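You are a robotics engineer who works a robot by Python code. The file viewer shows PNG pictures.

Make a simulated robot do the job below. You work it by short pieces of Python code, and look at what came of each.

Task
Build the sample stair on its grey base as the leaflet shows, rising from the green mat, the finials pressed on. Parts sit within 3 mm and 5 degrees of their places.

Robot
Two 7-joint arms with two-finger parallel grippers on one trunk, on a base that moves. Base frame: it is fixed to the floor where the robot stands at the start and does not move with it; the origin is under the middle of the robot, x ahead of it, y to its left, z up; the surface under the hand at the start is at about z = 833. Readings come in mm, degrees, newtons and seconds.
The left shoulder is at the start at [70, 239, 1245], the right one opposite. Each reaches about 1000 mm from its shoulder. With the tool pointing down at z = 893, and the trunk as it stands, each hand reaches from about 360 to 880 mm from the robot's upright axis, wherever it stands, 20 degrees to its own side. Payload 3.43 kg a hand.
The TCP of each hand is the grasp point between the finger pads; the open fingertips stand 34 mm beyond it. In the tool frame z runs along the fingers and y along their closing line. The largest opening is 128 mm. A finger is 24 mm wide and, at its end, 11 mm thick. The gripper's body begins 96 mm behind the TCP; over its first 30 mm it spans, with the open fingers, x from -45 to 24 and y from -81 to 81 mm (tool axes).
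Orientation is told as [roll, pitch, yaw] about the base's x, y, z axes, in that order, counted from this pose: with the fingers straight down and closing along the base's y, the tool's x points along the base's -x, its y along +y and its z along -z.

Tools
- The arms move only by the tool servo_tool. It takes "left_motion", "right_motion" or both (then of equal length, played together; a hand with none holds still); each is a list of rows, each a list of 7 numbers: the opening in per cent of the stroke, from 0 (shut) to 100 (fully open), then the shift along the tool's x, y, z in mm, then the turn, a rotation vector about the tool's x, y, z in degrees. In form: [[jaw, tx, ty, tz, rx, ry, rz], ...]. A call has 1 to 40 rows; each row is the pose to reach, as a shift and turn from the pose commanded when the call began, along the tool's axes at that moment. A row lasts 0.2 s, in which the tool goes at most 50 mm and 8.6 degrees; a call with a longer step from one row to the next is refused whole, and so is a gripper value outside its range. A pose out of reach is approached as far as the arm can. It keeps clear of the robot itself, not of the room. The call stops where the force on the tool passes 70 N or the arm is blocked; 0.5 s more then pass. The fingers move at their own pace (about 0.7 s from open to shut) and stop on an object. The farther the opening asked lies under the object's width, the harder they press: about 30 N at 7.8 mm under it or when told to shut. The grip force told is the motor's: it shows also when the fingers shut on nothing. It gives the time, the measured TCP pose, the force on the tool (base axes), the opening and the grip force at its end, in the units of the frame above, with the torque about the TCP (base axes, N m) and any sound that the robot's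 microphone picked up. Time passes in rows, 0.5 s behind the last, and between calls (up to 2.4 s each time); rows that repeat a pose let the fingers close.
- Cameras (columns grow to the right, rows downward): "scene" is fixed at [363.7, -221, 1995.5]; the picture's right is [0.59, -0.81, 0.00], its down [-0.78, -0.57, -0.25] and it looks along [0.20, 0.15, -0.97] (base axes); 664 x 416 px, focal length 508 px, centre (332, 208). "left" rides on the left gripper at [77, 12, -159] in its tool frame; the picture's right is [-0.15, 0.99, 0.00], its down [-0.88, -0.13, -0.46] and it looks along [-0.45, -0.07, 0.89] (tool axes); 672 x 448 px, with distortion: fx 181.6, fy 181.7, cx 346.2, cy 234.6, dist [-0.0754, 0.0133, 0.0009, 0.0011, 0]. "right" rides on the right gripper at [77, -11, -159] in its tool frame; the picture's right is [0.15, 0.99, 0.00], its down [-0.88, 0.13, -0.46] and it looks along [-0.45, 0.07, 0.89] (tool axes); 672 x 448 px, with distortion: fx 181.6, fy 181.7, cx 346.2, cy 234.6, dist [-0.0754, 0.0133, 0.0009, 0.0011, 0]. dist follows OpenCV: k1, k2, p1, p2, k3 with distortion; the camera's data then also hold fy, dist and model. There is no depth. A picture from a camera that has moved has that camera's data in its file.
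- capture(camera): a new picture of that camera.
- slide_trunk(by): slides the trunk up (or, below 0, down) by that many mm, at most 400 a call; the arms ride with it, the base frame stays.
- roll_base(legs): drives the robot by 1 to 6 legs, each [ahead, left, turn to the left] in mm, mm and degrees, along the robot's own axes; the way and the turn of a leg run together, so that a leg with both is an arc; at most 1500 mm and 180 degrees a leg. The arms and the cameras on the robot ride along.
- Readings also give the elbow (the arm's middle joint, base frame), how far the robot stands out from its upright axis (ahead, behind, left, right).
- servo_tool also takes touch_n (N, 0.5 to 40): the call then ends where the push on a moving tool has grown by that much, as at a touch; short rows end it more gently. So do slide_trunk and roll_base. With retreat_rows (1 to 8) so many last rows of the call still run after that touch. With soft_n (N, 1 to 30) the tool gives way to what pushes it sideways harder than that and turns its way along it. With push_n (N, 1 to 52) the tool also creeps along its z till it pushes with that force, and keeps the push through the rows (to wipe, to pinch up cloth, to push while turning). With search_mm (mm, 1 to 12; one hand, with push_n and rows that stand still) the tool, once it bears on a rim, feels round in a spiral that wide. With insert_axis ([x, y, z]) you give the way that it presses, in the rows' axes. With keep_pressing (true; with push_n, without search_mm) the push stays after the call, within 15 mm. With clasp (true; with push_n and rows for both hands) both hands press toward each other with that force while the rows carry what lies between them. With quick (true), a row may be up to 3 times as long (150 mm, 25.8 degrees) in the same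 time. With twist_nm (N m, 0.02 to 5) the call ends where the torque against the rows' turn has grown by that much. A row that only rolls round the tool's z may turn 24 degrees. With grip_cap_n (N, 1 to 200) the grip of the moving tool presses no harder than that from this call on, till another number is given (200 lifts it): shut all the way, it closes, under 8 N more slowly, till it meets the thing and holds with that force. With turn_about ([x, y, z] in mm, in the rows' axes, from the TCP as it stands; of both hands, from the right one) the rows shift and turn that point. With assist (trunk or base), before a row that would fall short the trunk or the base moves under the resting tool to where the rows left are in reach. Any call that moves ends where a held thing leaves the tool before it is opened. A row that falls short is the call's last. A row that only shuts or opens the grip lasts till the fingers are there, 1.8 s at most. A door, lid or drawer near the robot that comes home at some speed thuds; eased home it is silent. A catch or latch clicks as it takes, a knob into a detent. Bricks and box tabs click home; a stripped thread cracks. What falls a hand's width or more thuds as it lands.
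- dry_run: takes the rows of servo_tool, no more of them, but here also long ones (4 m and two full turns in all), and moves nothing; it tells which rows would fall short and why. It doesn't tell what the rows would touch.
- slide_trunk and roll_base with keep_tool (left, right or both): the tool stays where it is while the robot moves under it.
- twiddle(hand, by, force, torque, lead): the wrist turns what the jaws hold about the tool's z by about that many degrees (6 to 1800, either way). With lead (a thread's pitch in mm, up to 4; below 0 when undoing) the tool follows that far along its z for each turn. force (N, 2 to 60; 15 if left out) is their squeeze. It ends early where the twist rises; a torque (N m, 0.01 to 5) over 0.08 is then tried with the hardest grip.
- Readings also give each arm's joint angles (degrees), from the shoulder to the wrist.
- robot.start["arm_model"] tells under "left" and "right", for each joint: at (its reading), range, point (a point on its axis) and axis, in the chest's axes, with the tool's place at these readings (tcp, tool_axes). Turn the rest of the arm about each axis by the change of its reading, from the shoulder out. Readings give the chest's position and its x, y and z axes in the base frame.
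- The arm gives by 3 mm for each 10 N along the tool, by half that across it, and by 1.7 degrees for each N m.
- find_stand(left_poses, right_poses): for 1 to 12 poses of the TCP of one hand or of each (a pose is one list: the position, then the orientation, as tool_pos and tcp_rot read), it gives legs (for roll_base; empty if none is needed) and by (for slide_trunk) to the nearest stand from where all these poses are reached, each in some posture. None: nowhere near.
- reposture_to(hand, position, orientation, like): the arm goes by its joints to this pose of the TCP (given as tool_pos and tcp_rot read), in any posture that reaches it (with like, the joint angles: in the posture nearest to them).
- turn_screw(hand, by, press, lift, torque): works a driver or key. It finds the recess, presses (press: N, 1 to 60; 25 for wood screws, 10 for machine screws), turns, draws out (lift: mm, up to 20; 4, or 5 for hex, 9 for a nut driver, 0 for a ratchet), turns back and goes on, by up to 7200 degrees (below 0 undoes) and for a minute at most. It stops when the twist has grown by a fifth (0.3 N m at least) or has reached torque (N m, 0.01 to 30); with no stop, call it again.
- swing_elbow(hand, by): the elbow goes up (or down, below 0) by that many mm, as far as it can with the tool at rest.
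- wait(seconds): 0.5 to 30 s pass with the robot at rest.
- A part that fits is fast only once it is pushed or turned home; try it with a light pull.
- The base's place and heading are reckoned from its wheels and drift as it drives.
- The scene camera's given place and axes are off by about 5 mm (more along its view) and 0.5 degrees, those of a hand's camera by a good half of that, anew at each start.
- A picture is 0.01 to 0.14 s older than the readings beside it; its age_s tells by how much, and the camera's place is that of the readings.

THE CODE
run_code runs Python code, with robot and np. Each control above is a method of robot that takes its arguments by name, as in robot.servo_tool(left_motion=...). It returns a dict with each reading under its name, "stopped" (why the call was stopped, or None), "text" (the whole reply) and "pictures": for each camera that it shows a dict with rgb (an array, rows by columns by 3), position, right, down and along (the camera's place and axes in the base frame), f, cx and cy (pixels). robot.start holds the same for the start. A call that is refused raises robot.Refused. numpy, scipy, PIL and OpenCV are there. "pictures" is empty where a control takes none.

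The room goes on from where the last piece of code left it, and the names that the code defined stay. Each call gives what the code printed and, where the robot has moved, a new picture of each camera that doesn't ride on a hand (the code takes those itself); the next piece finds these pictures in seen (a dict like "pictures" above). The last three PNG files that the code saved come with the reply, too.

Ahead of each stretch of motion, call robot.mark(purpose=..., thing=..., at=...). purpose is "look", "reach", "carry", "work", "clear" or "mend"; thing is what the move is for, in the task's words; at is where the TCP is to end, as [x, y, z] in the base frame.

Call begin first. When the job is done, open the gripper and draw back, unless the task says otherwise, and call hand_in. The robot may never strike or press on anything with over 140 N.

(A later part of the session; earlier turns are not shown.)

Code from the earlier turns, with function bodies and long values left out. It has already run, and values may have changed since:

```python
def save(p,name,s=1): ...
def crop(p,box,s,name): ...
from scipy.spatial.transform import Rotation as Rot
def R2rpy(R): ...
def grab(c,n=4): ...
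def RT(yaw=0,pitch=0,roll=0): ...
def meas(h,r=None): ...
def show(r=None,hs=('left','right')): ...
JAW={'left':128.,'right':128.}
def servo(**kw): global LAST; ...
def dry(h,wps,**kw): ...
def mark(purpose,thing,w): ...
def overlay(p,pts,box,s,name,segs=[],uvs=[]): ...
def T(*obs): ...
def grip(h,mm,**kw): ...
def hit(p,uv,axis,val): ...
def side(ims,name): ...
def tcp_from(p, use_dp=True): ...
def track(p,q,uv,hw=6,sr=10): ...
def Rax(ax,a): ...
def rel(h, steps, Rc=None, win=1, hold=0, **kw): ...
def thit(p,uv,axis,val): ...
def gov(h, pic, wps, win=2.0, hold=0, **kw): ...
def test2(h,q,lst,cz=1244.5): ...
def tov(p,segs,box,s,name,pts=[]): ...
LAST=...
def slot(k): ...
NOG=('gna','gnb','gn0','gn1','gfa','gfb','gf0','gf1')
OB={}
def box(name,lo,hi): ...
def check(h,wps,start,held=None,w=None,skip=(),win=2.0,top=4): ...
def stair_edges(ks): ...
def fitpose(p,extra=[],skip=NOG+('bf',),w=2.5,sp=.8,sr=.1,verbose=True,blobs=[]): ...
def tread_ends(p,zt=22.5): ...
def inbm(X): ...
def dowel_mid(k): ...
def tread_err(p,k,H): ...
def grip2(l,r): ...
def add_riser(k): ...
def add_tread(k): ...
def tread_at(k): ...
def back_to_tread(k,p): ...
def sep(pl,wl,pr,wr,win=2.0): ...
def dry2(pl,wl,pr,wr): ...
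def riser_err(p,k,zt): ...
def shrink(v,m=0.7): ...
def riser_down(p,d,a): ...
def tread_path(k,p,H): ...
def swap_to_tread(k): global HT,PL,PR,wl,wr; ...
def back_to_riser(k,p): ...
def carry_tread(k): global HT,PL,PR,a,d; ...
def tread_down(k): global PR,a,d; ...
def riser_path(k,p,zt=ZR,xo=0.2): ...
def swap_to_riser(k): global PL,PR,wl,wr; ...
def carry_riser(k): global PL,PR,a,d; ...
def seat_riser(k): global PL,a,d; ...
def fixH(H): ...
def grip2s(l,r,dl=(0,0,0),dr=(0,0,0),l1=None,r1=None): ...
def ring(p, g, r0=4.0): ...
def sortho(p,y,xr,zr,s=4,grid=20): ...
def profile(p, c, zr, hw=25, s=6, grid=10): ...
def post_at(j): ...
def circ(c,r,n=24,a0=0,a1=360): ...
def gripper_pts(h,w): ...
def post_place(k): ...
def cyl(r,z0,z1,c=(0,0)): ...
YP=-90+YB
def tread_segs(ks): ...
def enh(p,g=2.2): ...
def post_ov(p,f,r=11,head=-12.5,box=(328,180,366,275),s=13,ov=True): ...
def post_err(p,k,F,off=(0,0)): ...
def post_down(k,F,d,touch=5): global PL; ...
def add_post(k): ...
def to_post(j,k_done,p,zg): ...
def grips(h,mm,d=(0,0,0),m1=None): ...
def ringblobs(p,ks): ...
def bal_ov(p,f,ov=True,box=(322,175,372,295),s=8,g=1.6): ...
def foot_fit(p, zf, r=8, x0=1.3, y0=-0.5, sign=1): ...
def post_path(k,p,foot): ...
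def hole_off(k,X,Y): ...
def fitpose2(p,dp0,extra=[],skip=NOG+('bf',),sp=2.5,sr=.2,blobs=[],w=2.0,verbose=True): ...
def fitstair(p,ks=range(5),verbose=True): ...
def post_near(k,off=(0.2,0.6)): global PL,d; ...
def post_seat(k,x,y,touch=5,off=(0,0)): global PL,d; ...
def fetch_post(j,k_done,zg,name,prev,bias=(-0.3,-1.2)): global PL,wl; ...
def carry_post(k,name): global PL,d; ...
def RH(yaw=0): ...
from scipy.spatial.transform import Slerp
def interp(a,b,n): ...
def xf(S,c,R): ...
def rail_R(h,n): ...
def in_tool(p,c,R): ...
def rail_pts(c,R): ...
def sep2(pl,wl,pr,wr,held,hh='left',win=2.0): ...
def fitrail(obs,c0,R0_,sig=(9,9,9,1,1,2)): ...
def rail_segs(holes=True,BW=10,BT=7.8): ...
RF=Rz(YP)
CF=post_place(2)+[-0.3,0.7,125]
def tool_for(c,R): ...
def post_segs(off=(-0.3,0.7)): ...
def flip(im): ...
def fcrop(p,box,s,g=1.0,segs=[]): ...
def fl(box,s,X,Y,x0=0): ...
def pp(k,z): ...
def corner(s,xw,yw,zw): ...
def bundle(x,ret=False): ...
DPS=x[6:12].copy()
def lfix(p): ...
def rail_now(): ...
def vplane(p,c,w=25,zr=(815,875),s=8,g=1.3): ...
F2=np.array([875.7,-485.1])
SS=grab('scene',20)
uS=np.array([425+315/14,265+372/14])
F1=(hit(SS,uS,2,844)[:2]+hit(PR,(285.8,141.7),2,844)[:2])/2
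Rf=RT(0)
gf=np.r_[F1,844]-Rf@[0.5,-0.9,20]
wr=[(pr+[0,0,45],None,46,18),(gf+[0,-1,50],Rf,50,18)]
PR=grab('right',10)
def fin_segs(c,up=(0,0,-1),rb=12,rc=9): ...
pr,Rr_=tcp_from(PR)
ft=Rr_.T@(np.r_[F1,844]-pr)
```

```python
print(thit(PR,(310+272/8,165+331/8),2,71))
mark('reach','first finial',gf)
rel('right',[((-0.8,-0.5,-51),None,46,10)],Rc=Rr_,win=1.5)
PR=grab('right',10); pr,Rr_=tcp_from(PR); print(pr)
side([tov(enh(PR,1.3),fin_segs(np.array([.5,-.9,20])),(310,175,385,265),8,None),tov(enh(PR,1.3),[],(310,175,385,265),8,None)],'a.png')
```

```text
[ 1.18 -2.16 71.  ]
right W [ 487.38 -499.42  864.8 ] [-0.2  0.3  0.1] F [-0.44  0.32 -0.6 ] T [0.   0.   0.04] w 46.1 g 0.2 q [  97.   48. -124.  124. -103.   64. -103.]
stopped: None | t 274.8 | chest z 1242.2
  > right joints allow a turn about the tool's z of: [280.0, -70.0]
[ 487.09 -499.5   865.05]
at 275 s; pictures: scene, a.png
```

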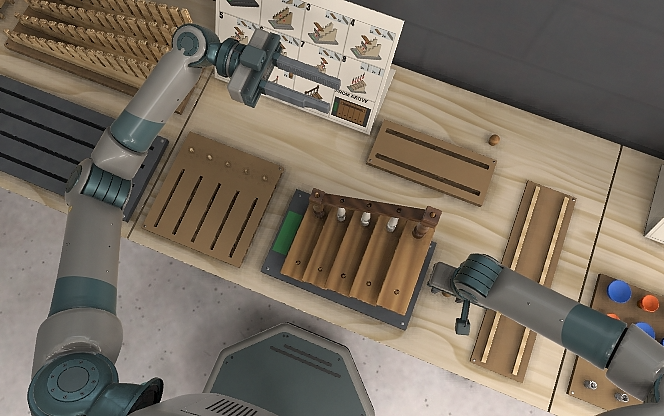

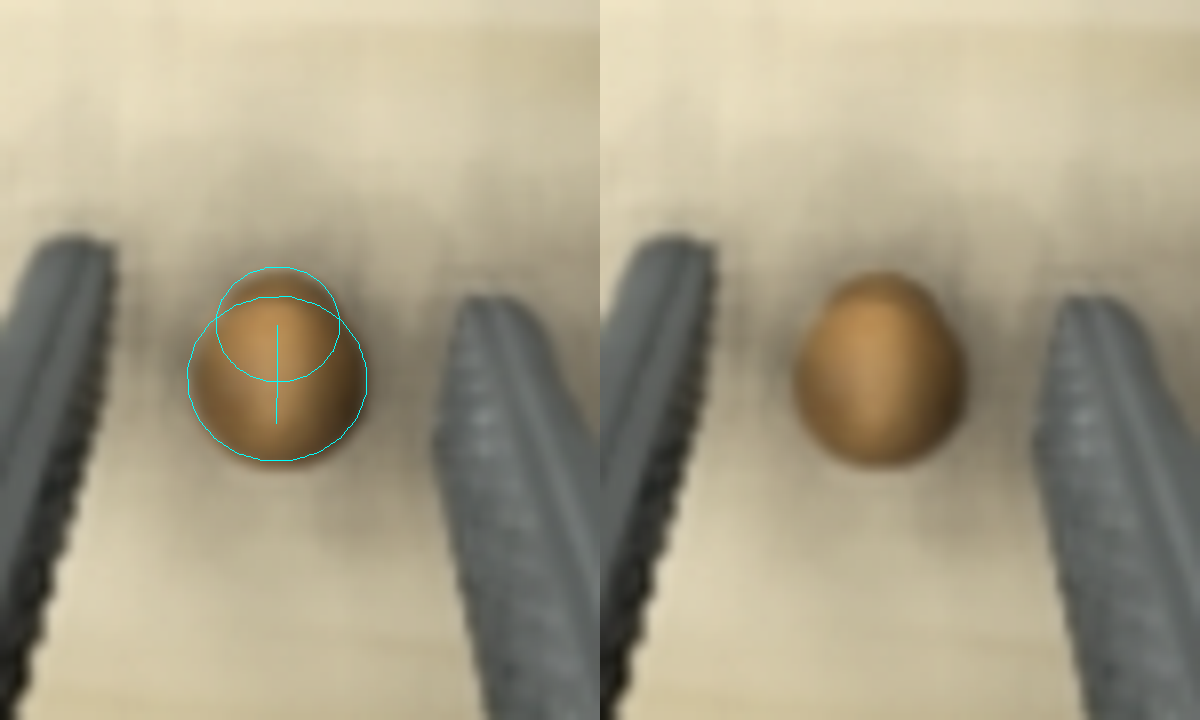

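```python
r=servo(right_motion=[[33/1.28,0,0,0,0,0,0],[27/1.28,0,0,0,0,0,0],[22/1.28,0,0,0,0,0,0],[0,0,0,0,0,0,0]]); show(r,('right',)); OB.pop('fin1')
PRb=PR; PR=grab('right',10); PG=PR; pr,Rr_=tcp_from(PR); print(pr)
BULB=np.array([0.,-.8,20.5])
side([tov(enh(PR,1.3),fin_segs(BULB),(322,190,372,250),12,None),tov(enh(PR,1.3),[],(322,190,372,250),12,None)],'a.png')
```

```text
right W [ 487.36 -499.51  865.2 ] [0.  0.  0.2] F [-0.15 -0.17  0.1 ] T [-0.01 -0.01  0.03] w 22.5 g 29.4 q [  97.   48. -124.  124. -103.   64. -102.]
stopped: None | t 276.5 | chest z 1242.2
  > right joints allow a turn about the tool's z of: [280.0, -70.0]
[ 487.36 -498.71  864.34]
at 277 s; pictures: scene, a.png
```

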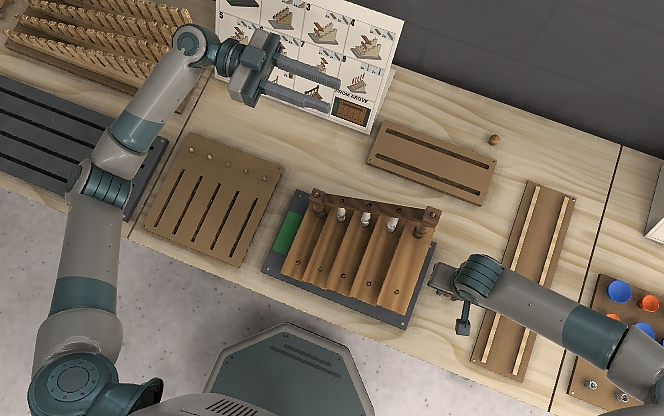

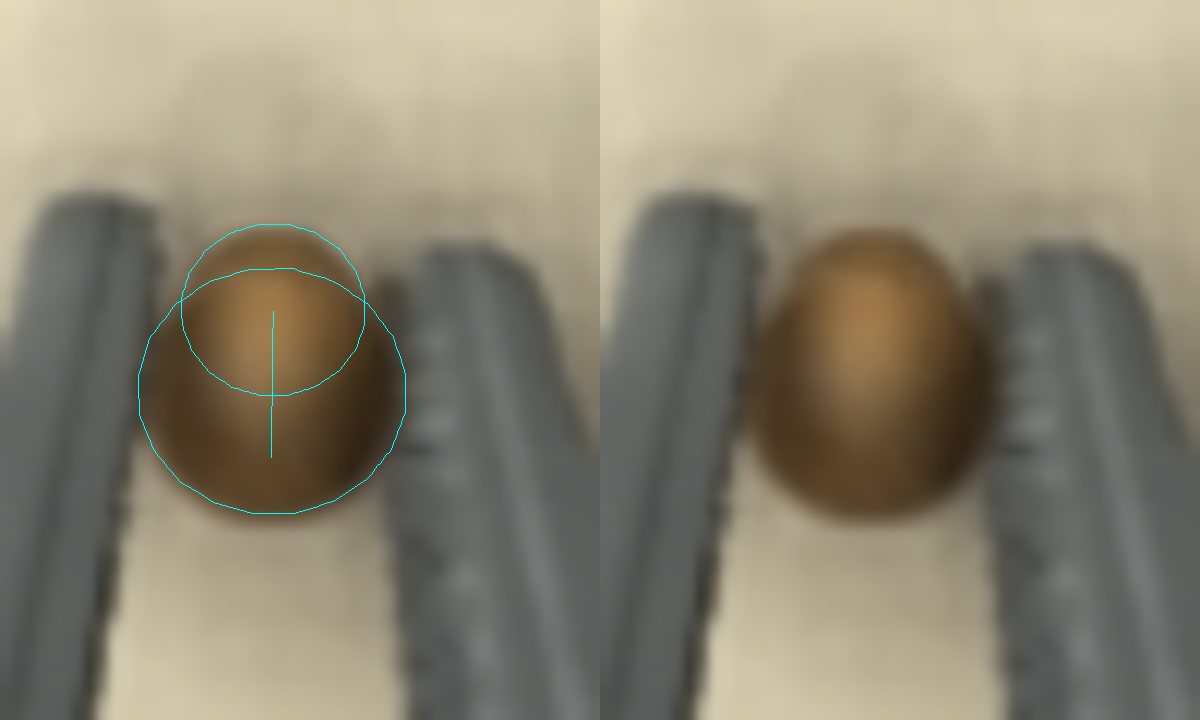

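```python
FB=np.array([-0.3,-0.8,40.7]); HELD=np.vstack([cyl(12,8,30),cyl(9,30,41)])
Rg=RT(YP); tip0=pp(0,155); g=tip0+[0,0,6]-Rg@FB
wr=[(pr+[0,-4,40],None,0,18),([482,-512,1065],None,0,42),([462,-440,1135],RT(-25),0,42),([462,-270,1140],RT(-80),0,42),([490,-172,1130],Rg,0,34),(g+[0,0,28],None,0,22),(g,None,0,10)]
check('right',wr,tcp_from(PR),HELD,w=23,top=10); dry('right',wr,start=tcp_from(PR))
PLc=grab('left',2); sep2(PLc,[(tcp_from(PLc)[0]+[0,0,.01],None,38,1)],PR,wr,HELD,'right')
```

```text
27 rows; [(0.0, 0.0, ('held', 'table')), (5.8, 27.0, ('held', 'pin0')), (6.3, 0.0, ('hand', 'table')), (10.2, 27.0, ('held', 'rl1')), (10.3, 27.0, ('held', 'rl2')), (10.6, 27.0, ('hand', 'rl2')), (13.9, 27.0, ('hand', 'pin0')), (17.2, 27.0, ('hand', 'rl1')), (18.7, 27.0, ('held', 'blk0')), (19.7, 27.0, ('held', 'rl0'))]
27 every row is in reach
hands [317. 318. 320. 317. 315. 317. 318. 310. 297. 285. 274. 256. 237. 218. 200. 185. 170. 153. 132. 112.  91.  72.  57.  48.  44.  42.  41.]
held-other [481. 474. 463. 449. 432. 417. 405. 388. 368. 349. 330. 310. 291. 273. 256. 240. 224. 207. 186. 167. 148. 130. 117. 115. 120. 124. 125.]
at 277 s; pictures: scene
```

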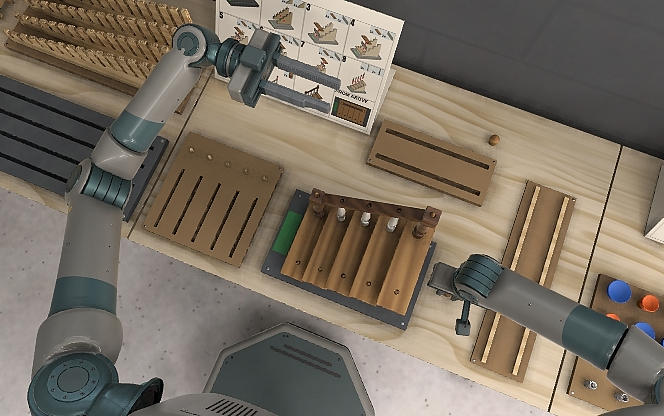

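```python
PLe=lfix(grab('left',16)); SSe=SS
mark('carry','first finial',g); gov('right',PR,wr)
PR=grab('right',10); fitstair(PR); PL=lfix(grab('left',16)); SS=grab('scene',12); SS['dp']=DPS
pr,Rr_=tcp_from(PR); fb=pr+Rr_@FB; print('bottom - tip',fb-tip0)
def finW(fb,up=(0,0,1)): return fin_segs(fb+20*np.array(up),up,11.4,8.5)
def blk_segs(k): 
    c=pp(k,126); return xf(rail_segs(False),CF+[0,0,1],RF)[(0 if k==0 else 12):(12 if k==0 else 24)]+[(pp(k,142),pp(k,155))]+circ(pp(k,142),3.5,10)
side([fcrop(PL,(165,70,235,165),8,1.8,segs=finW(fb)+blk_segs(0)),fcrop(PL,(165,70,235,165),8,1.8)],'a.png')
side([overlay(enh(PR,1.6),[],(322,185,372,255),11,None,segs=finW(fb)+blk_segs(0)),overlay(enh(PR,1.6),[],(322,185,372,255),11,None)],'b.png')
```

```text
right W [ 534.29 -166.04 1094.  ] [ -0.   -0.4 -89.4] F [ 0.44  0.51 -0.2 ] T [ 0.   -0.03 -0.03] w 22.5 g 29.7 q [ 122.    2. -116.   98.  -59.   65.   -9.]
stopped: None | t 282.4 | chest z 1244.8
  > right joints allow a turn about the tool's z of: [160.0, -170.0]
dp [ 0.08  0.04 -0.72 -0.2   0.03  0.09] n 36 med 0.08 TCP [ 534.63 -165.82 1094.34] [  0.18  -0.47 -89.51]
bottom - tip [-1.81  2.14  7.18]
at 282 s; pictures: scene, a.png, b.png
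```

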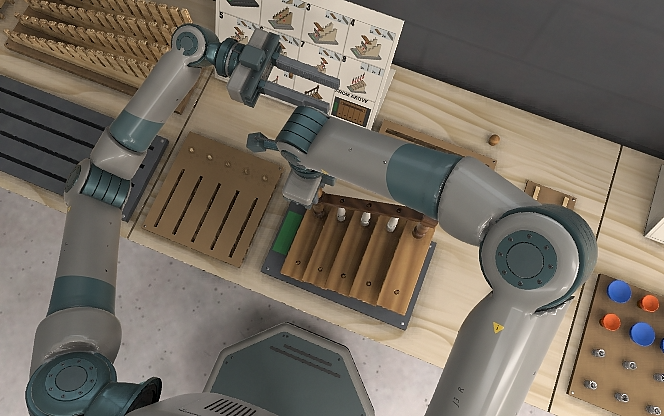

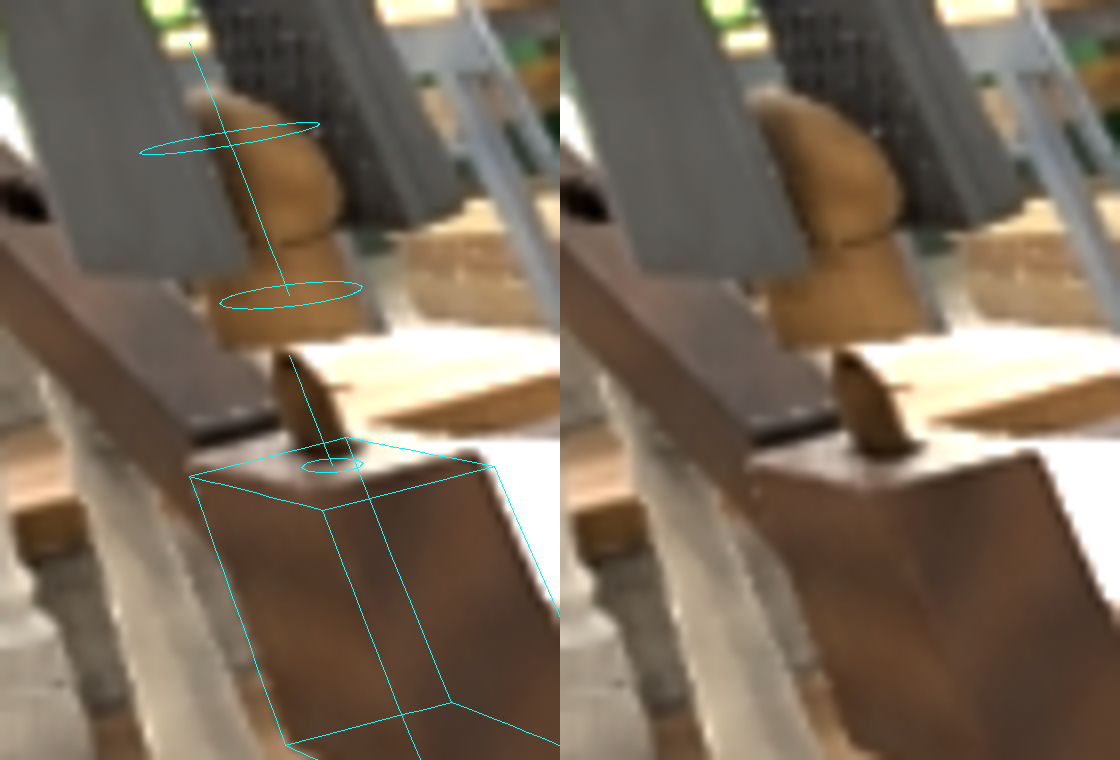

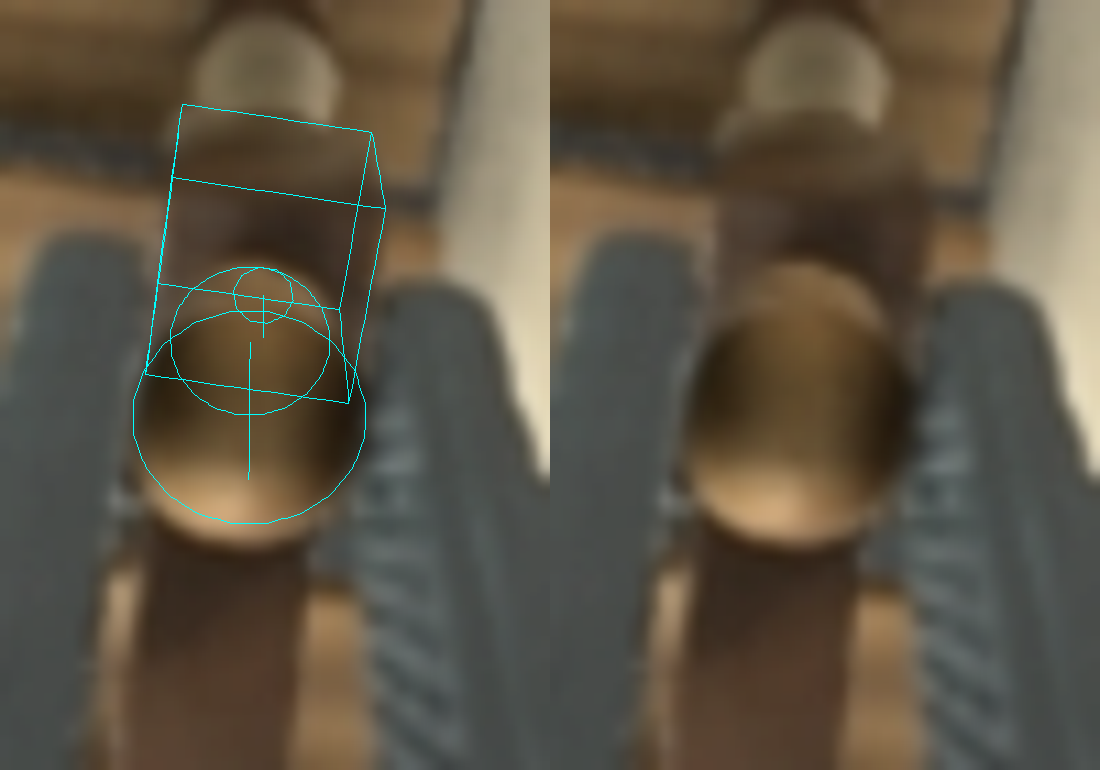

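```python
mark('work','first finial',pp(0,142+45))
rel('right',[((1.2,-0.3,0),None,0,1.0),((1.2,-0.3,-18),None,0,1.5)],Rc=Rr_,touch_n=6)
PR=grab('right',10); fitstair(PR); PL=lfix(grab('left',16)); pr,Rr_=tcp_from(PR); FB=np.array([-1.3,-.8,45.]); fb=pr+Rr_@FB; print('bottom - tip',fb-tip0)
side([fcrop(PL,(165,65,235,160),8,1.8,segs=finW(fb)+blk_segs(0)),fcrop(PL,(165,65,235,160),8,1.8)],'a.png')
side([overlay(enh(PR,1.6),[],(322,185,372,255),11,None,segs=finW(fb)+blk_segs(0)),overlay(enh(PR,1.6),[],(322,185,372,255),11,None)],'b.png')
```

```text
right W [ 536.69 -167.16 1080.2 ] [  0.4  -0.1 -89.5] F [-0.27  0.17  0.1 ] T [ 0.07 -0.1   0.03] w 22.5 g 29.8 q [ 121.    2. -117.   99.  -60.   64.   -8.]
stopped: stopped in row 15 (right hand): the force on the tool changed by as much as was asked; the commanded pose now lies on the row's line, as far along as the tool got | t 286.0 | chest z 1244.8
  > right joints allow a turn about the tool's z of: [160.0, -170.0]
  > heard: snap
  > stopped in row 15 (right hand): the force on the tool changed by as much as was asked; the commanded pose now lies on the row's line, as far along as the tool got
dp [-0.88 -0.37  0.33 -0.01  0.07  0.04] n 35 med 0.08 TCP [ 535.12 -166.4  1080.44] [  0.47  -0.22 -89.39]
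bottom - tip [ -1.07   0.72 -11.03]
at 286 s; pictures: scene, a.png, b.png
```

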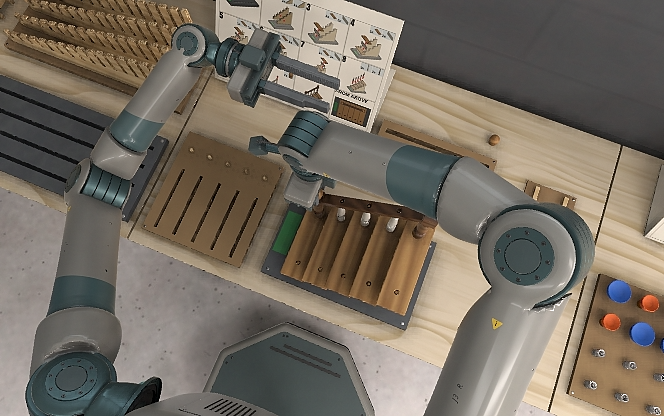

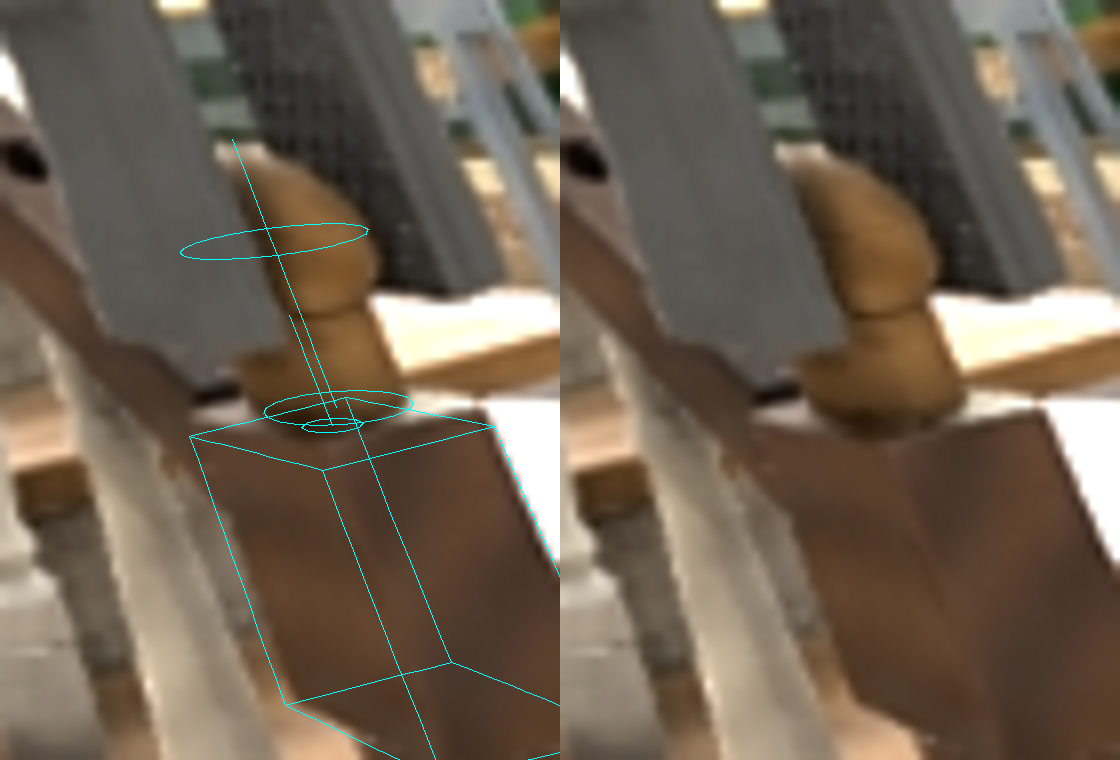

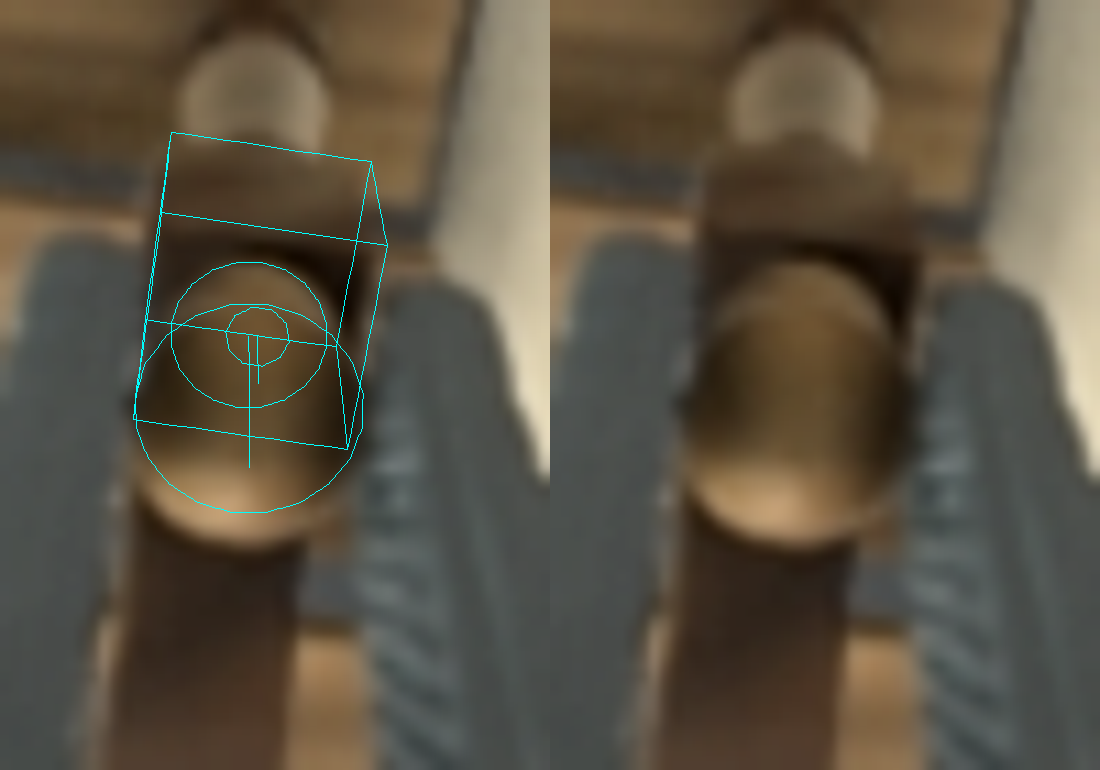

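```python
rel('right',[((0,0,-7),None,0,1.6)],Rc=Rr_,touch_n=14)
PLa=lfix(grab('left',12)); z0=meas('right')[0][2]
rel('right',[((0,0,3.5),None,0,1.2)],Rc=Rr_,touch_n=4,hold=2)
PLb=lfix(grab('left',12)); print('rose',meas('right')[0][2]-z0)
side([fcrop(PLa,(150,20,235,160),6,1.8),fcrop(PLb,(150,20,235,160),6,1.8)],'a.png')
for nm,uv in (('finial',(197,128)),('block',(188,100)),('newel head',(178,66)),('baluster1',(214,62))): print(nm,track(PLa,PLb,uv,6,5))
```

```text
right W [ 538.9  -165.76 1079.5 ] [ -0.2  -0.3 -89.4] F [ 0.63 -0.37  0.4 ] T [ 0.07 -0.04  0.03] w 22.5 g 29.8 q [ 121.    2. -117.   98.  -60.   64.   -9.]
stopped: stopped in row 6 (right hand): the force on the tool changed by as much as was asked; the commanded pose now lies on the row's line, as far along as the tool got | t 288.0 | chest z 1244.6
  > right joints allow a turn about the tool's z of: [160.0, -170.0]
  > stopped in row 6 (right hand): the force on the tool changed by as much as was asked; the commanded pose now lies on the row's line, as far along as the tool got
right W [ 536.09 -167.11 1082.  ] [  0.   -0.2 -89.5] F [ 1.94  0.75 -1.  ] T [ 0.08 -0.12 -0.01] w 22.5 g 29.0 q [ 121.    3. -117.   99.  -60.   64.   -9.]
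stopped: None | t 290.1 | chest z 1244.8
  > right joints allow a turn about the tool's z of: [160.0, -170.0]
rose 2.5
finial (array([0.8, 2.2]), 0.9675004482269287)
block (array([ 1.8, -1.6]), 0.6176032423973083)
newel head (array([1.2, 3.4]), 0.9043309092521667)
baluster1 (array([0. , 0.2]), 0.9897893667221069)
at 290 s; pictures: scene, a.png
```

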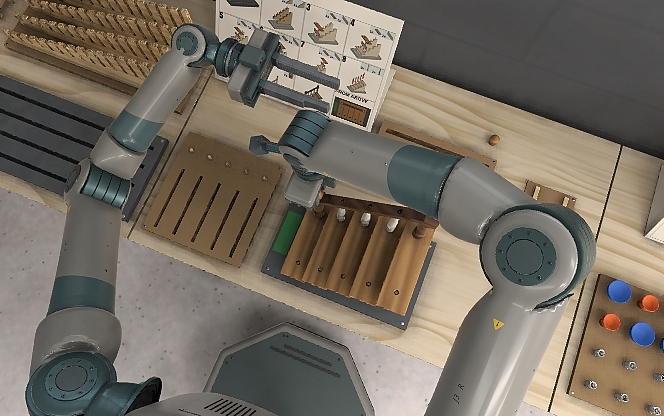

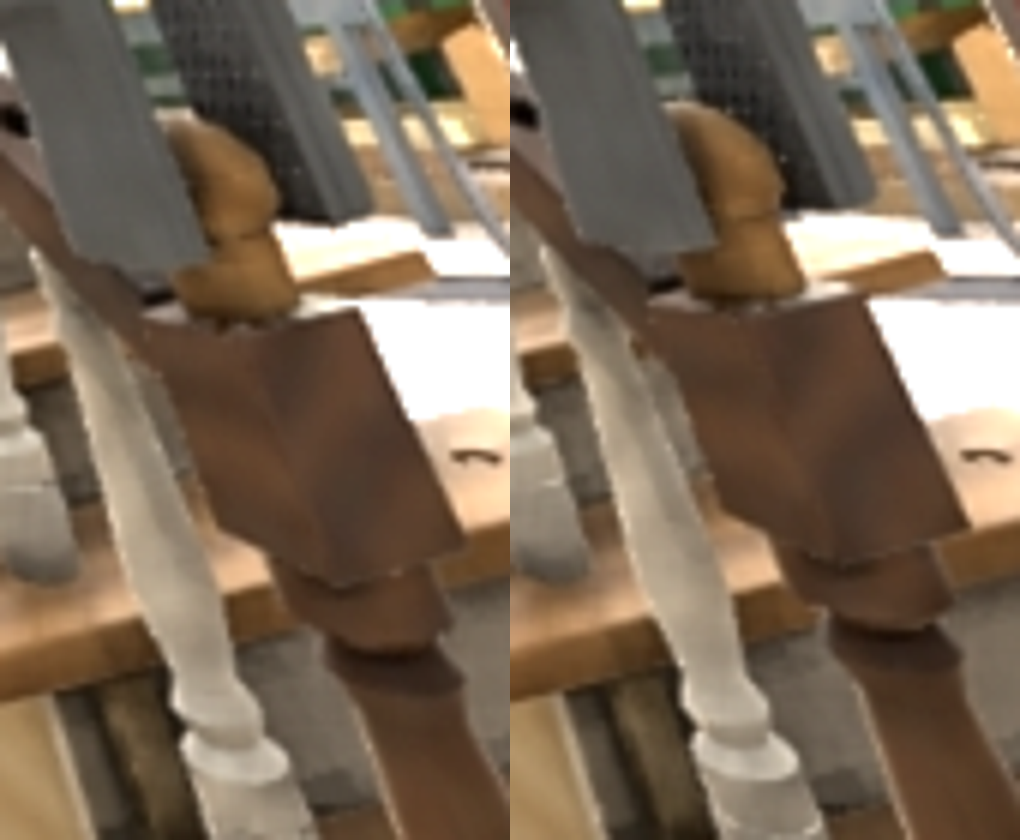

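```python
rel('right',[((0.3,0,-8),None,0,1.5)],Rc=Rr_,touch_n=8)
PLc=lfix(grab('left',12))
for nm,uv in (('finial',(197,128)),('newel head',(178,66)),('baluster1',(214,62))): print(nm,track(PLa,PLc,uv,6,5),track(PLe,PLc,uv,6,5))
box('finA',pp(0,142)-[11.5,11.5,0],pp(0,175)+[11.5,11.5,0])
PR=grab('right',6); fitstair(PR); pr,Rr_=tcp_from(PR)
R2f=Rax('y',-20)@RT(0); g2=np.r_[F2,843]-R2f@[0,-.9,23]; print(g2,R2f[:,2]); hov=g2-48*R2f[:,2]
S2_=Slerp([0,1],Rot.from_matrix([Rr_,R2f]))
wr=[(pr+[0,0,56],None,42,22),([640,-235,1140],S2_(.15).as_matrix(),46,36),([770,-420,1060],S2_(.8).as_matrix(),50,42),(hov+[-12,0,40],R2f,50,36),(hov,None,50,16)]
JAW['right']=42; check('right',wr,tcp_from(PR),top=10); dry('right',wr+[(g2,None,50,10)],start=tcp_from(PR)); check('right',[(g2,None,50,10)],(hov,R2f),w=50)
PLr=grab('left',2); sep(PLr,[(tcp_from(PLr)[0]+[0,0,.01],None,38,1)],PR,wr); JAW['right']=0
```

```text
right W [ 535.77 -167.14 1079.6 ] [  0.   -0.2 -89.5] F [ 0.41  0.41 -0.4 ] T [ 0.1  -0.14  0.01] w 22.5 g 29.6 q [ 121.    3. -117.   99.  -60.   64.   -8.]
stopped: stopped in row 7 (right hand): the force on the tool changed by as much as was asked; the commanded pose now lies on the row's line, as far along as the tool got | t 291.9 | chest z 1244.7
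  > right joints allow a turn about the tool's z of: [160.0, -170.0]
  > stopped in row 7 (right hand): the force on the tool changed by as much as was asked; the commanded pose now lies on the row's line, as far along as the tool got
finial (array([0. , 0.4]), 0.9834262728691101) (array([-5. , -1.6]), 0.32614263892173767)
newel head (array([0.2, 1. ]), 0.9010576605796814) (array([1.2, 2. ]), 0.8743894696235657)
baluster1 (array([0. , 0.2]), 0.984079897403717) (array([0. , 0.4]), 0.8735846281051636)
dp [-0.05 -0.55 -0.53 -0.15 -0.01  0.06] n 33 med 0.05 TCP [ 535.22 -167.86 1081.02] [  0.25  -0.33 -89.38]
[ 867.83 -484.2   864.61] [ 0.34  0.   -0.94]
23 rows; [(9.0, 1.0, ('hand', 'finA')), (11.4, 0.0, ('hand', 'rl1')), (12.7, 0.0, ('hand', 'rl2')), (15.8, 0.0, ('hand', 'blk0')), (16.8, 0.0, ('hand', 'pin0')), (17.7, 0.0, ('hand', 'rl0')), (23.1, 1.5, ('hand', 'rl3')), (23.2, 23.0, ('hand', 'fin2')), (27.7, 5.5, ('hand', 'rl5')), (27.9, 5.5, ('hand', 'rl6'))]
27 every row is in reach
7 rows; [(4.6, 7.0, ('hand', 'table')), (12.1, 6.75, ('hand', 'fin2')), (28.7, 6.25, ('hand', 'srack')), (78.0, 6.25, ('hand', 'trackrack'))]
hand gap [ 42.  44.  53.  58.  47.  45.  60.  72.  80.  92. 105. 121. 142. 166. 189. 209. 228. 249. 269. 281. 284. 284. 284.]
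at 292 s; pictures: scene
```

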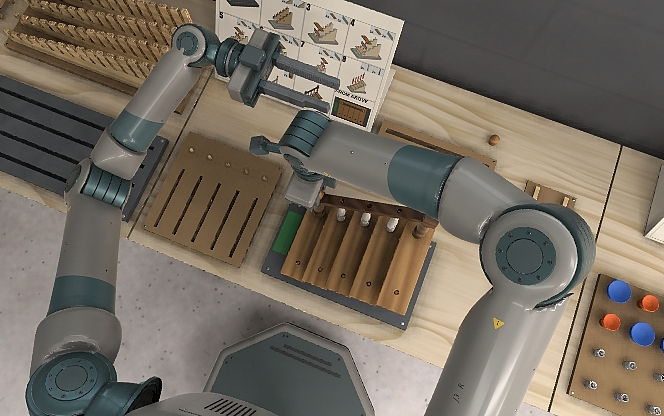

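```python
mark('clear','first finial',pr+[0,0,56]); grip('right',44)
PR=grab('right',6); fitstair(PR); pr,Rr_=tcp_from(PR); wr[0]=(pr+[0,0,60],None,44,20)
mark('reach','second finial',g2); gov('right',PR,wr)
PR=grab('right',10); pr,Rr_=tcp_from(PR); print(pr,R2rpy(Rr_)); PLd=lfix(grab('left',16))
for nm,uv in (('newel head',(178,66)),('baluster1',(214,62)),('newel4',(274,150))): print(nm,track(PLe,PLd,uv,6,5))
upT=Rr_.T@[0,0,1]; ft=Rr_.T@(np.r_[F2,843]-pr); print(ft)
side([tov(enh(PR,1.2),fin_segs(ft,upT,11.4,8.5),(310,165,385,255),8,None),tov(enh(PR,1.2),[],(310,165,385,255),8,None)],'a.png')
side([fcrop(PLe,(140,0,320,215),3.6,1.8),fcrop(PLd,(140,0,320,215),3.6,1.8)],'b.png')
```

```text
right W [ 537.15 -167.79 1080.5 ] [  0.   -0.3 -89.5] F [ 0.27 -0.58  0.6 ] T [ 0.01  0.03 -0.01] w 43.4 g 0.0 q [ 121.    3. -117.   99.  -60.   64.   -8.]
stopped: None | t 292.6 | chest z 1244.8
  > right joints allow a turn about the tool's z of: [160.0, -170.0]
dp [ 0.15 -0.64 -1.13 -0.22  0.06  0.04] n 34 med 0.09 TCP [ 534.52 -167.7  1081.27] [  0.17  -0.46 -89.4 ]
right W [ 852.9  -484.12  905.6 ] [  0.5 -19.8   0. ] F [-0.63 -0.05  0.2 ] T [-0.03 -0.01 -0.02] w 49.7 g 0.0 q [  93.   24. -119.   61.  -86.   51. -140.]
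stopped: None | t 298.3 | chest z 1244.4
  > right joints allow a turn about the tool's z of: [320.0, -30.0]
[ 853.68 -482.98  904.65] [  0.44 -19.89  -0.06]
newel head (array([0.6, 0.2]), 0.777113676071167)
baluster1 (array([0.2, 0.2]), 0.9782405495643616)
newel4 (array([1.8, 4.6]), 0.6124604940414429)
[ 0.27 -2.59 65.44]
at 298 s; pictures: scene, a.png, b.png
```

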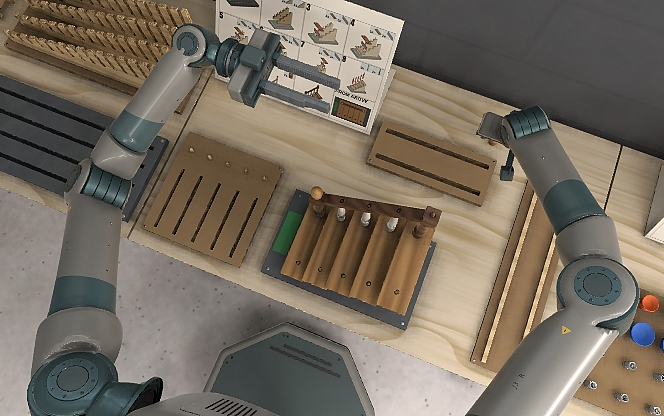

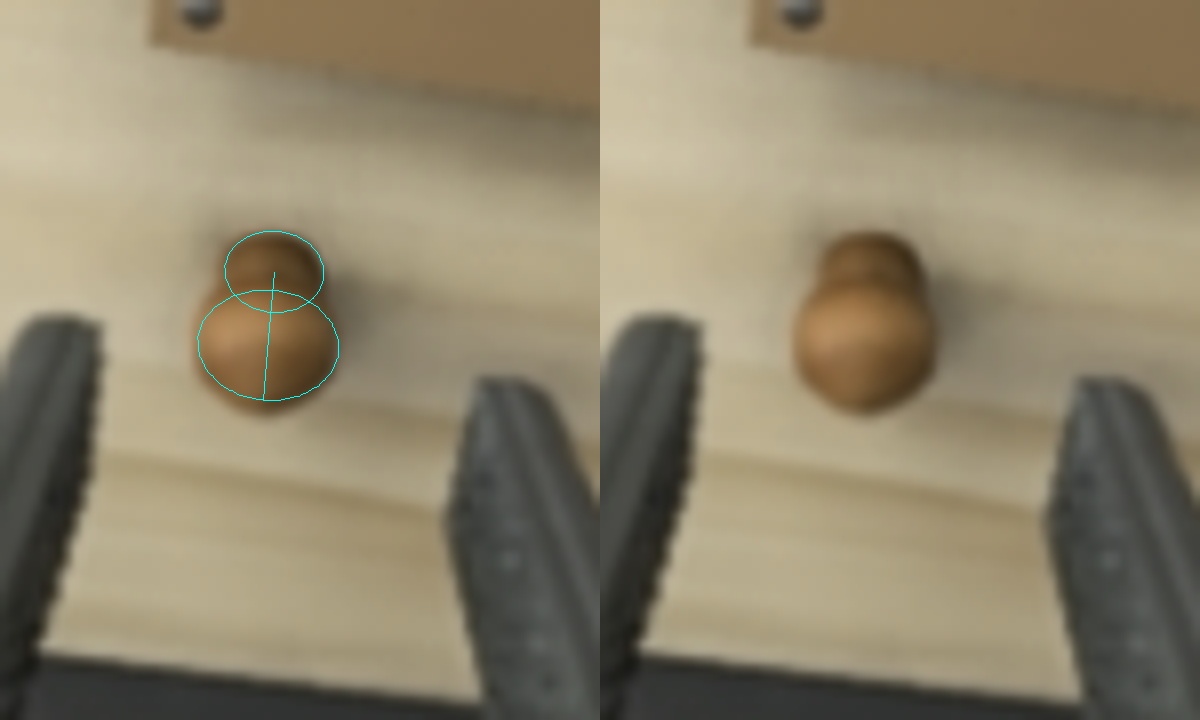

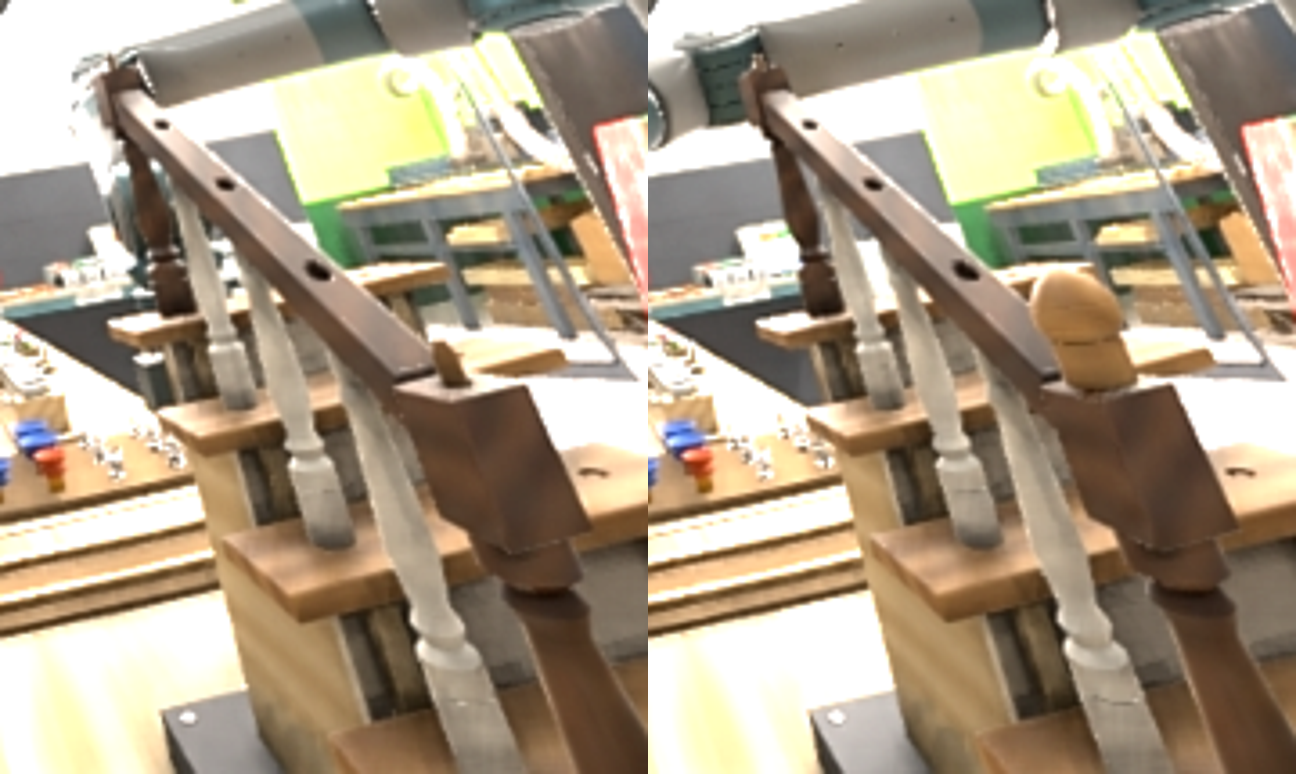

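```python
rel('right',[(Rr_@[0.3,-1.7,41.5],None,46,9)],Rc=Rr_,win=1.5)
PR=grab('right',10); pr,Rr_=tcp_from(PR); print(pr,R2rpy(Rr_)); upT=Rr_.T@[0,0,1]; ft=Rr_.T@(np.r_[F2,843]-pr); print(ft)
side([tov(enh(PR,1.2),fin_segs(np.array([0,-.9,23.5]),upT,11.4,8.5),(310,175,385,265),8,None),tov(enh(PR,1.2),[],(310,175,385,265),8,None)],'a.png')
```

```text
right W [ 867.01 -485.42  865.6 ] [  0.6 -19.8  -0.2] F [ 0.41 -0.   -0.1 ] T [0.   0.02 0.04] w 46.2 g 0.1 q [  88.   21. -118.   52.  -85.   50. -145.]
stopped: None | t 300.4 | chest z 1244.4
  > right joints allow a turn about the tool's z of: [320.0, -20.0]
[ 867.58 -485.24  866.62] [  0.53 -19.82  -0.11]
[ 0.37 -0.08 24.97]
at 300 s; pictures: scene, a.png
```

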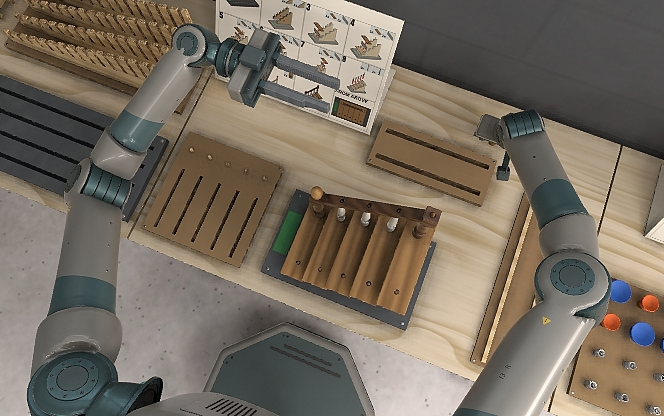

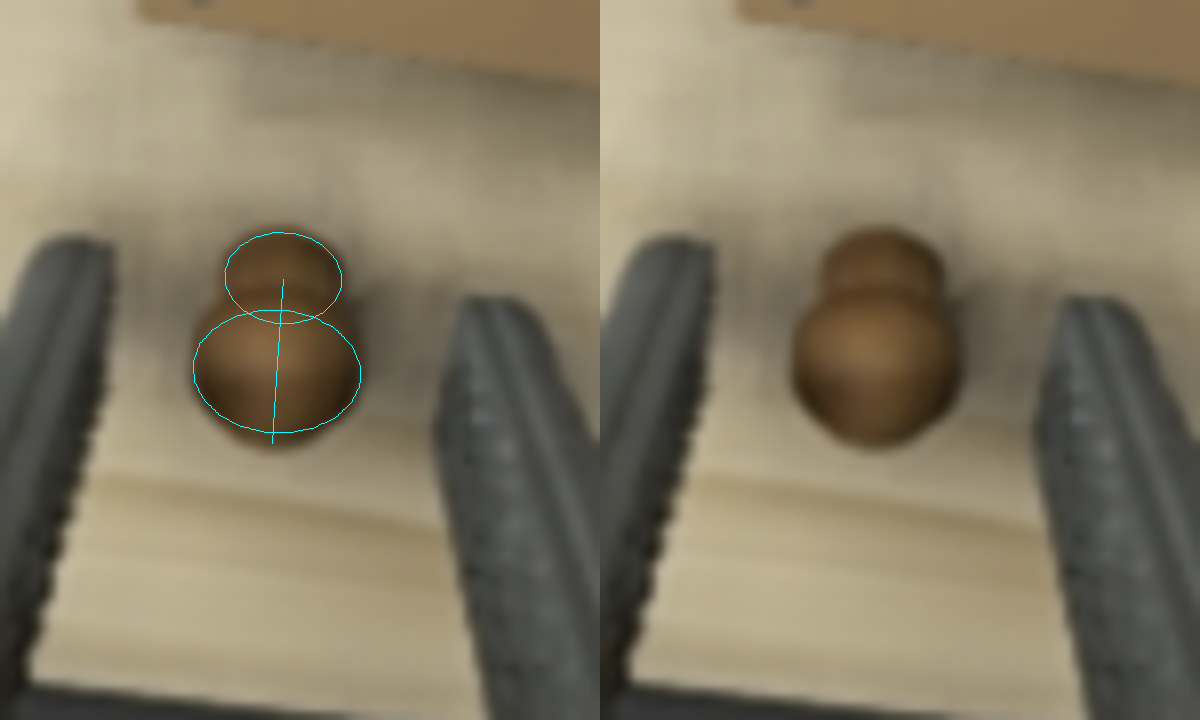

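```python
r=servo(right_motion=[[36/1.28,0,0,2.2,0,0,0],[29/1.28,0,0,2.2,0,0,0],[25/1.28,0,0,2.2,0,0,0],[21/1.28,0,0,2.2,0,0,0],[0,0,0,2.2,0,0,0]]); show(r,('right',)); OB.pop('fin2')
PR=grab('right',12); PG2=PR; pr,Rr_=tcp_from(PR); print(pr,R2rpy(Rr_)); upT=(Rr_.T@[0,0,1]+meas('right')[1].T@[0,0,1])/2; print(upT)
def fin2_segs(fb,up):
    up=np.array(up,float); a=np.cross(up,[0,1,0]); a/=np.linalg.norm(a); b=np.cross(up,a); S=[]; t=np.linspace(0,2*np.pi,25)
    for h,r_ in ((0,9),(17,11.3)):
        q=fb+h*up+r_*(np.cos(t)[:,None]*a+np.sin(t)[:,None]*b); S+=[(q[i],q[i+1]) for i in range(24)]
    return S+[(fb,fb+32*up)]
FB2=np.array([7.3,-.9,41.5])
side([tov(enh(PR,1.3),fin2_segs(FB2,upT),(322,190,372,250),12,None),tov(enh(PR,1.3),[],(322,190,372,250),12,None)],'a.png')
```

```text
right W [ 867.43 -484.18  864.9 ] [  0.4 -19.6  -0. ] F [-0.61  0.46  0.1 ] T [ 0.05 -0.03  0.03] w 22.5 g 29.8 q [  88.   21. -117.   52.  -85.   50. -146.]
stopped: None | t 302.2 | chest z 1244.4
  > right joints allow a turn about the tool's z of: [320.0, -20.0]
[ 869.48 -485.49  864.29] [  0.56 -19.62  -0.04]
[-0.34  0.01 -0.94]
at 302 s; pictures: scene, a.png
```

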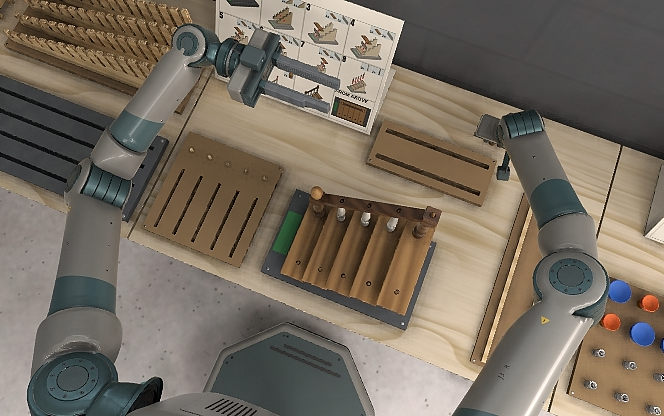

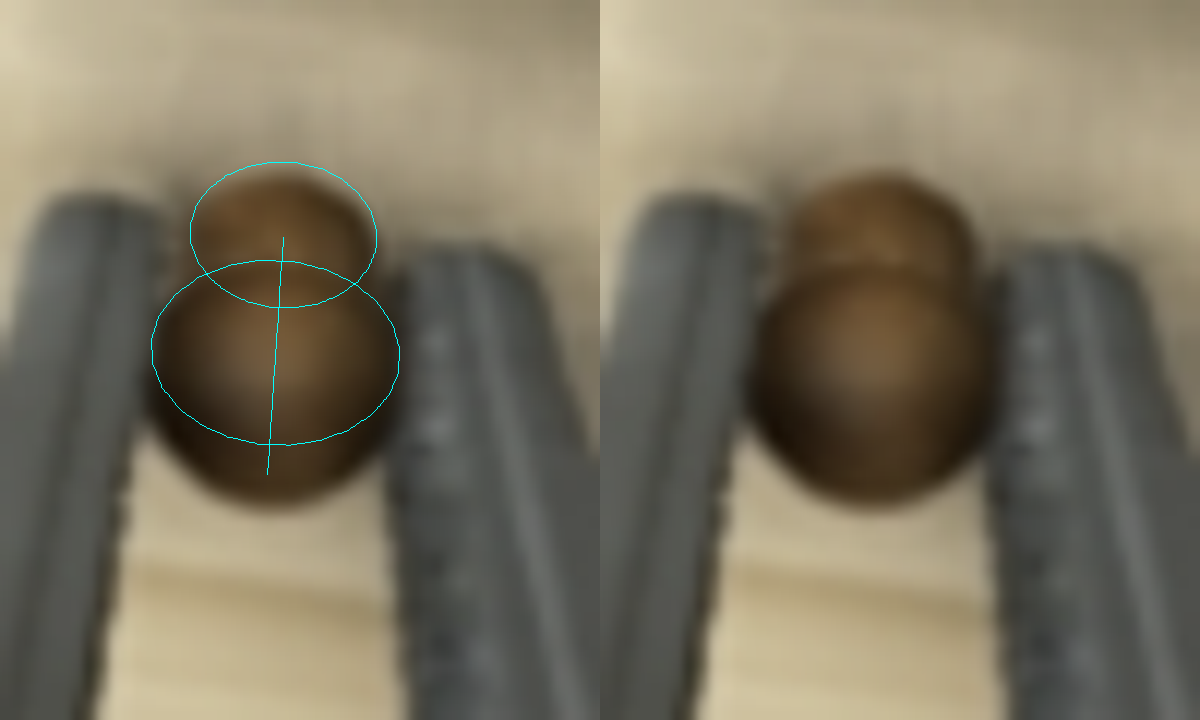

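```python
FB2=np.array([6.0,-.9,41.5]); a_=np.cross(upT,[0,1,0]); a_/=np.linalg.norm(a_)
Hc=np.vstack([cyl(9,0,10),cyl(11.5,10,32)]); HELD=FB2+Hc@np.c_[a_,np.cross(upT,a_),upT].T
Rg=Rot.align_vectors([[0,0,1],[0,1,0]],[upT,[0,1,0]],weights=[100,1])[0].as_matrix(); print(R2rpy(Rg),Rg@upT)
tip4=pp(4,155); g=tip4+[0,0,16]-Rg@FB2; print(g)
wr=[(pr+[-8,0,45],None,0,18),([740,-450,1120],Rg,0,44),([610,-395,1285],None,0,40),(g+[0,0,32],None,0,26),(g,None,0,11)]
check('right',wr,tcp_from(PR),HELD,w=23,top=10); dry('right',wr+[(g-[0,0,32],None,0,11)],start=tcp_from(PR))
test2('right',LAST['right_joint angles'],[(w[0],Rg) for w in wr]);
check('right',[(g-[0,0,29],None,0,11)],(g,Rg),w=44,top=6)
```

```text
[  0.48 -19.61  -0.16] [-0.  0.  1.]
[ 528.79 -376.02 1255.58]
22 rows; [(0.0, 0.0, ('held', 'table')), (4.0, 0.0, ('hand', 'table')), (15.4, 22.0, ('held', 'pin4')), (21.6, 22.0, ('hand', 'pin4')), (29.0, 22.0, ('held', 'blk4')), (30.0, 22.0, ('held', 'rl16')), (30.2, 0.0, ('hand', 'srack')), (32.4, 1.75, ('held', 'srack')), (34.0, 22.0, ('hand', 'blk4')), (35.2, 22.0, ('hand', 'rl16'))]
25 every row is in reach
[ 861.48 -485.49  909.29] [  91.   22. -117.   54.  -84.   53. -145.] 0.0 elbow [ 489. -615. 1240.]
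[740, -450, 1120] [ 116.   33. -117.   90.  -84.   67. -125.] 0.0 elbow [ 426. -689. 1395.]
[610, -395, 1285] [ 134.   33. -110.  104.  -71.   79. -114.] 0.0 elbow [ 359. -688. 1499.]
[ 528.79 -376.02 1287.58] [ 139.   34. -108.  116.  -68.   79. -103.] 0.0 elbow [ 332. -695. 1521.]
[ 528.79 -376.02 1255.58] [ 137.   34. -109.  119.  -71.   76. -100.] 0.0 elbow [ 341. -697. 1510.]
5 rows; [(10.4, 5.0, ('hand', 'blk4')), (15.3, 5.0, ('hand', 'rl16')), (16.0, 5.0, ('hand', 'rl15')), (17.0, 5.0, ('hand', 'pin4')), (25.2, 5.0, ('hand', 'rl14')), (34.8, 5.0, ('hand', 'rl13'))]
at 302 s; pictures: scene
```

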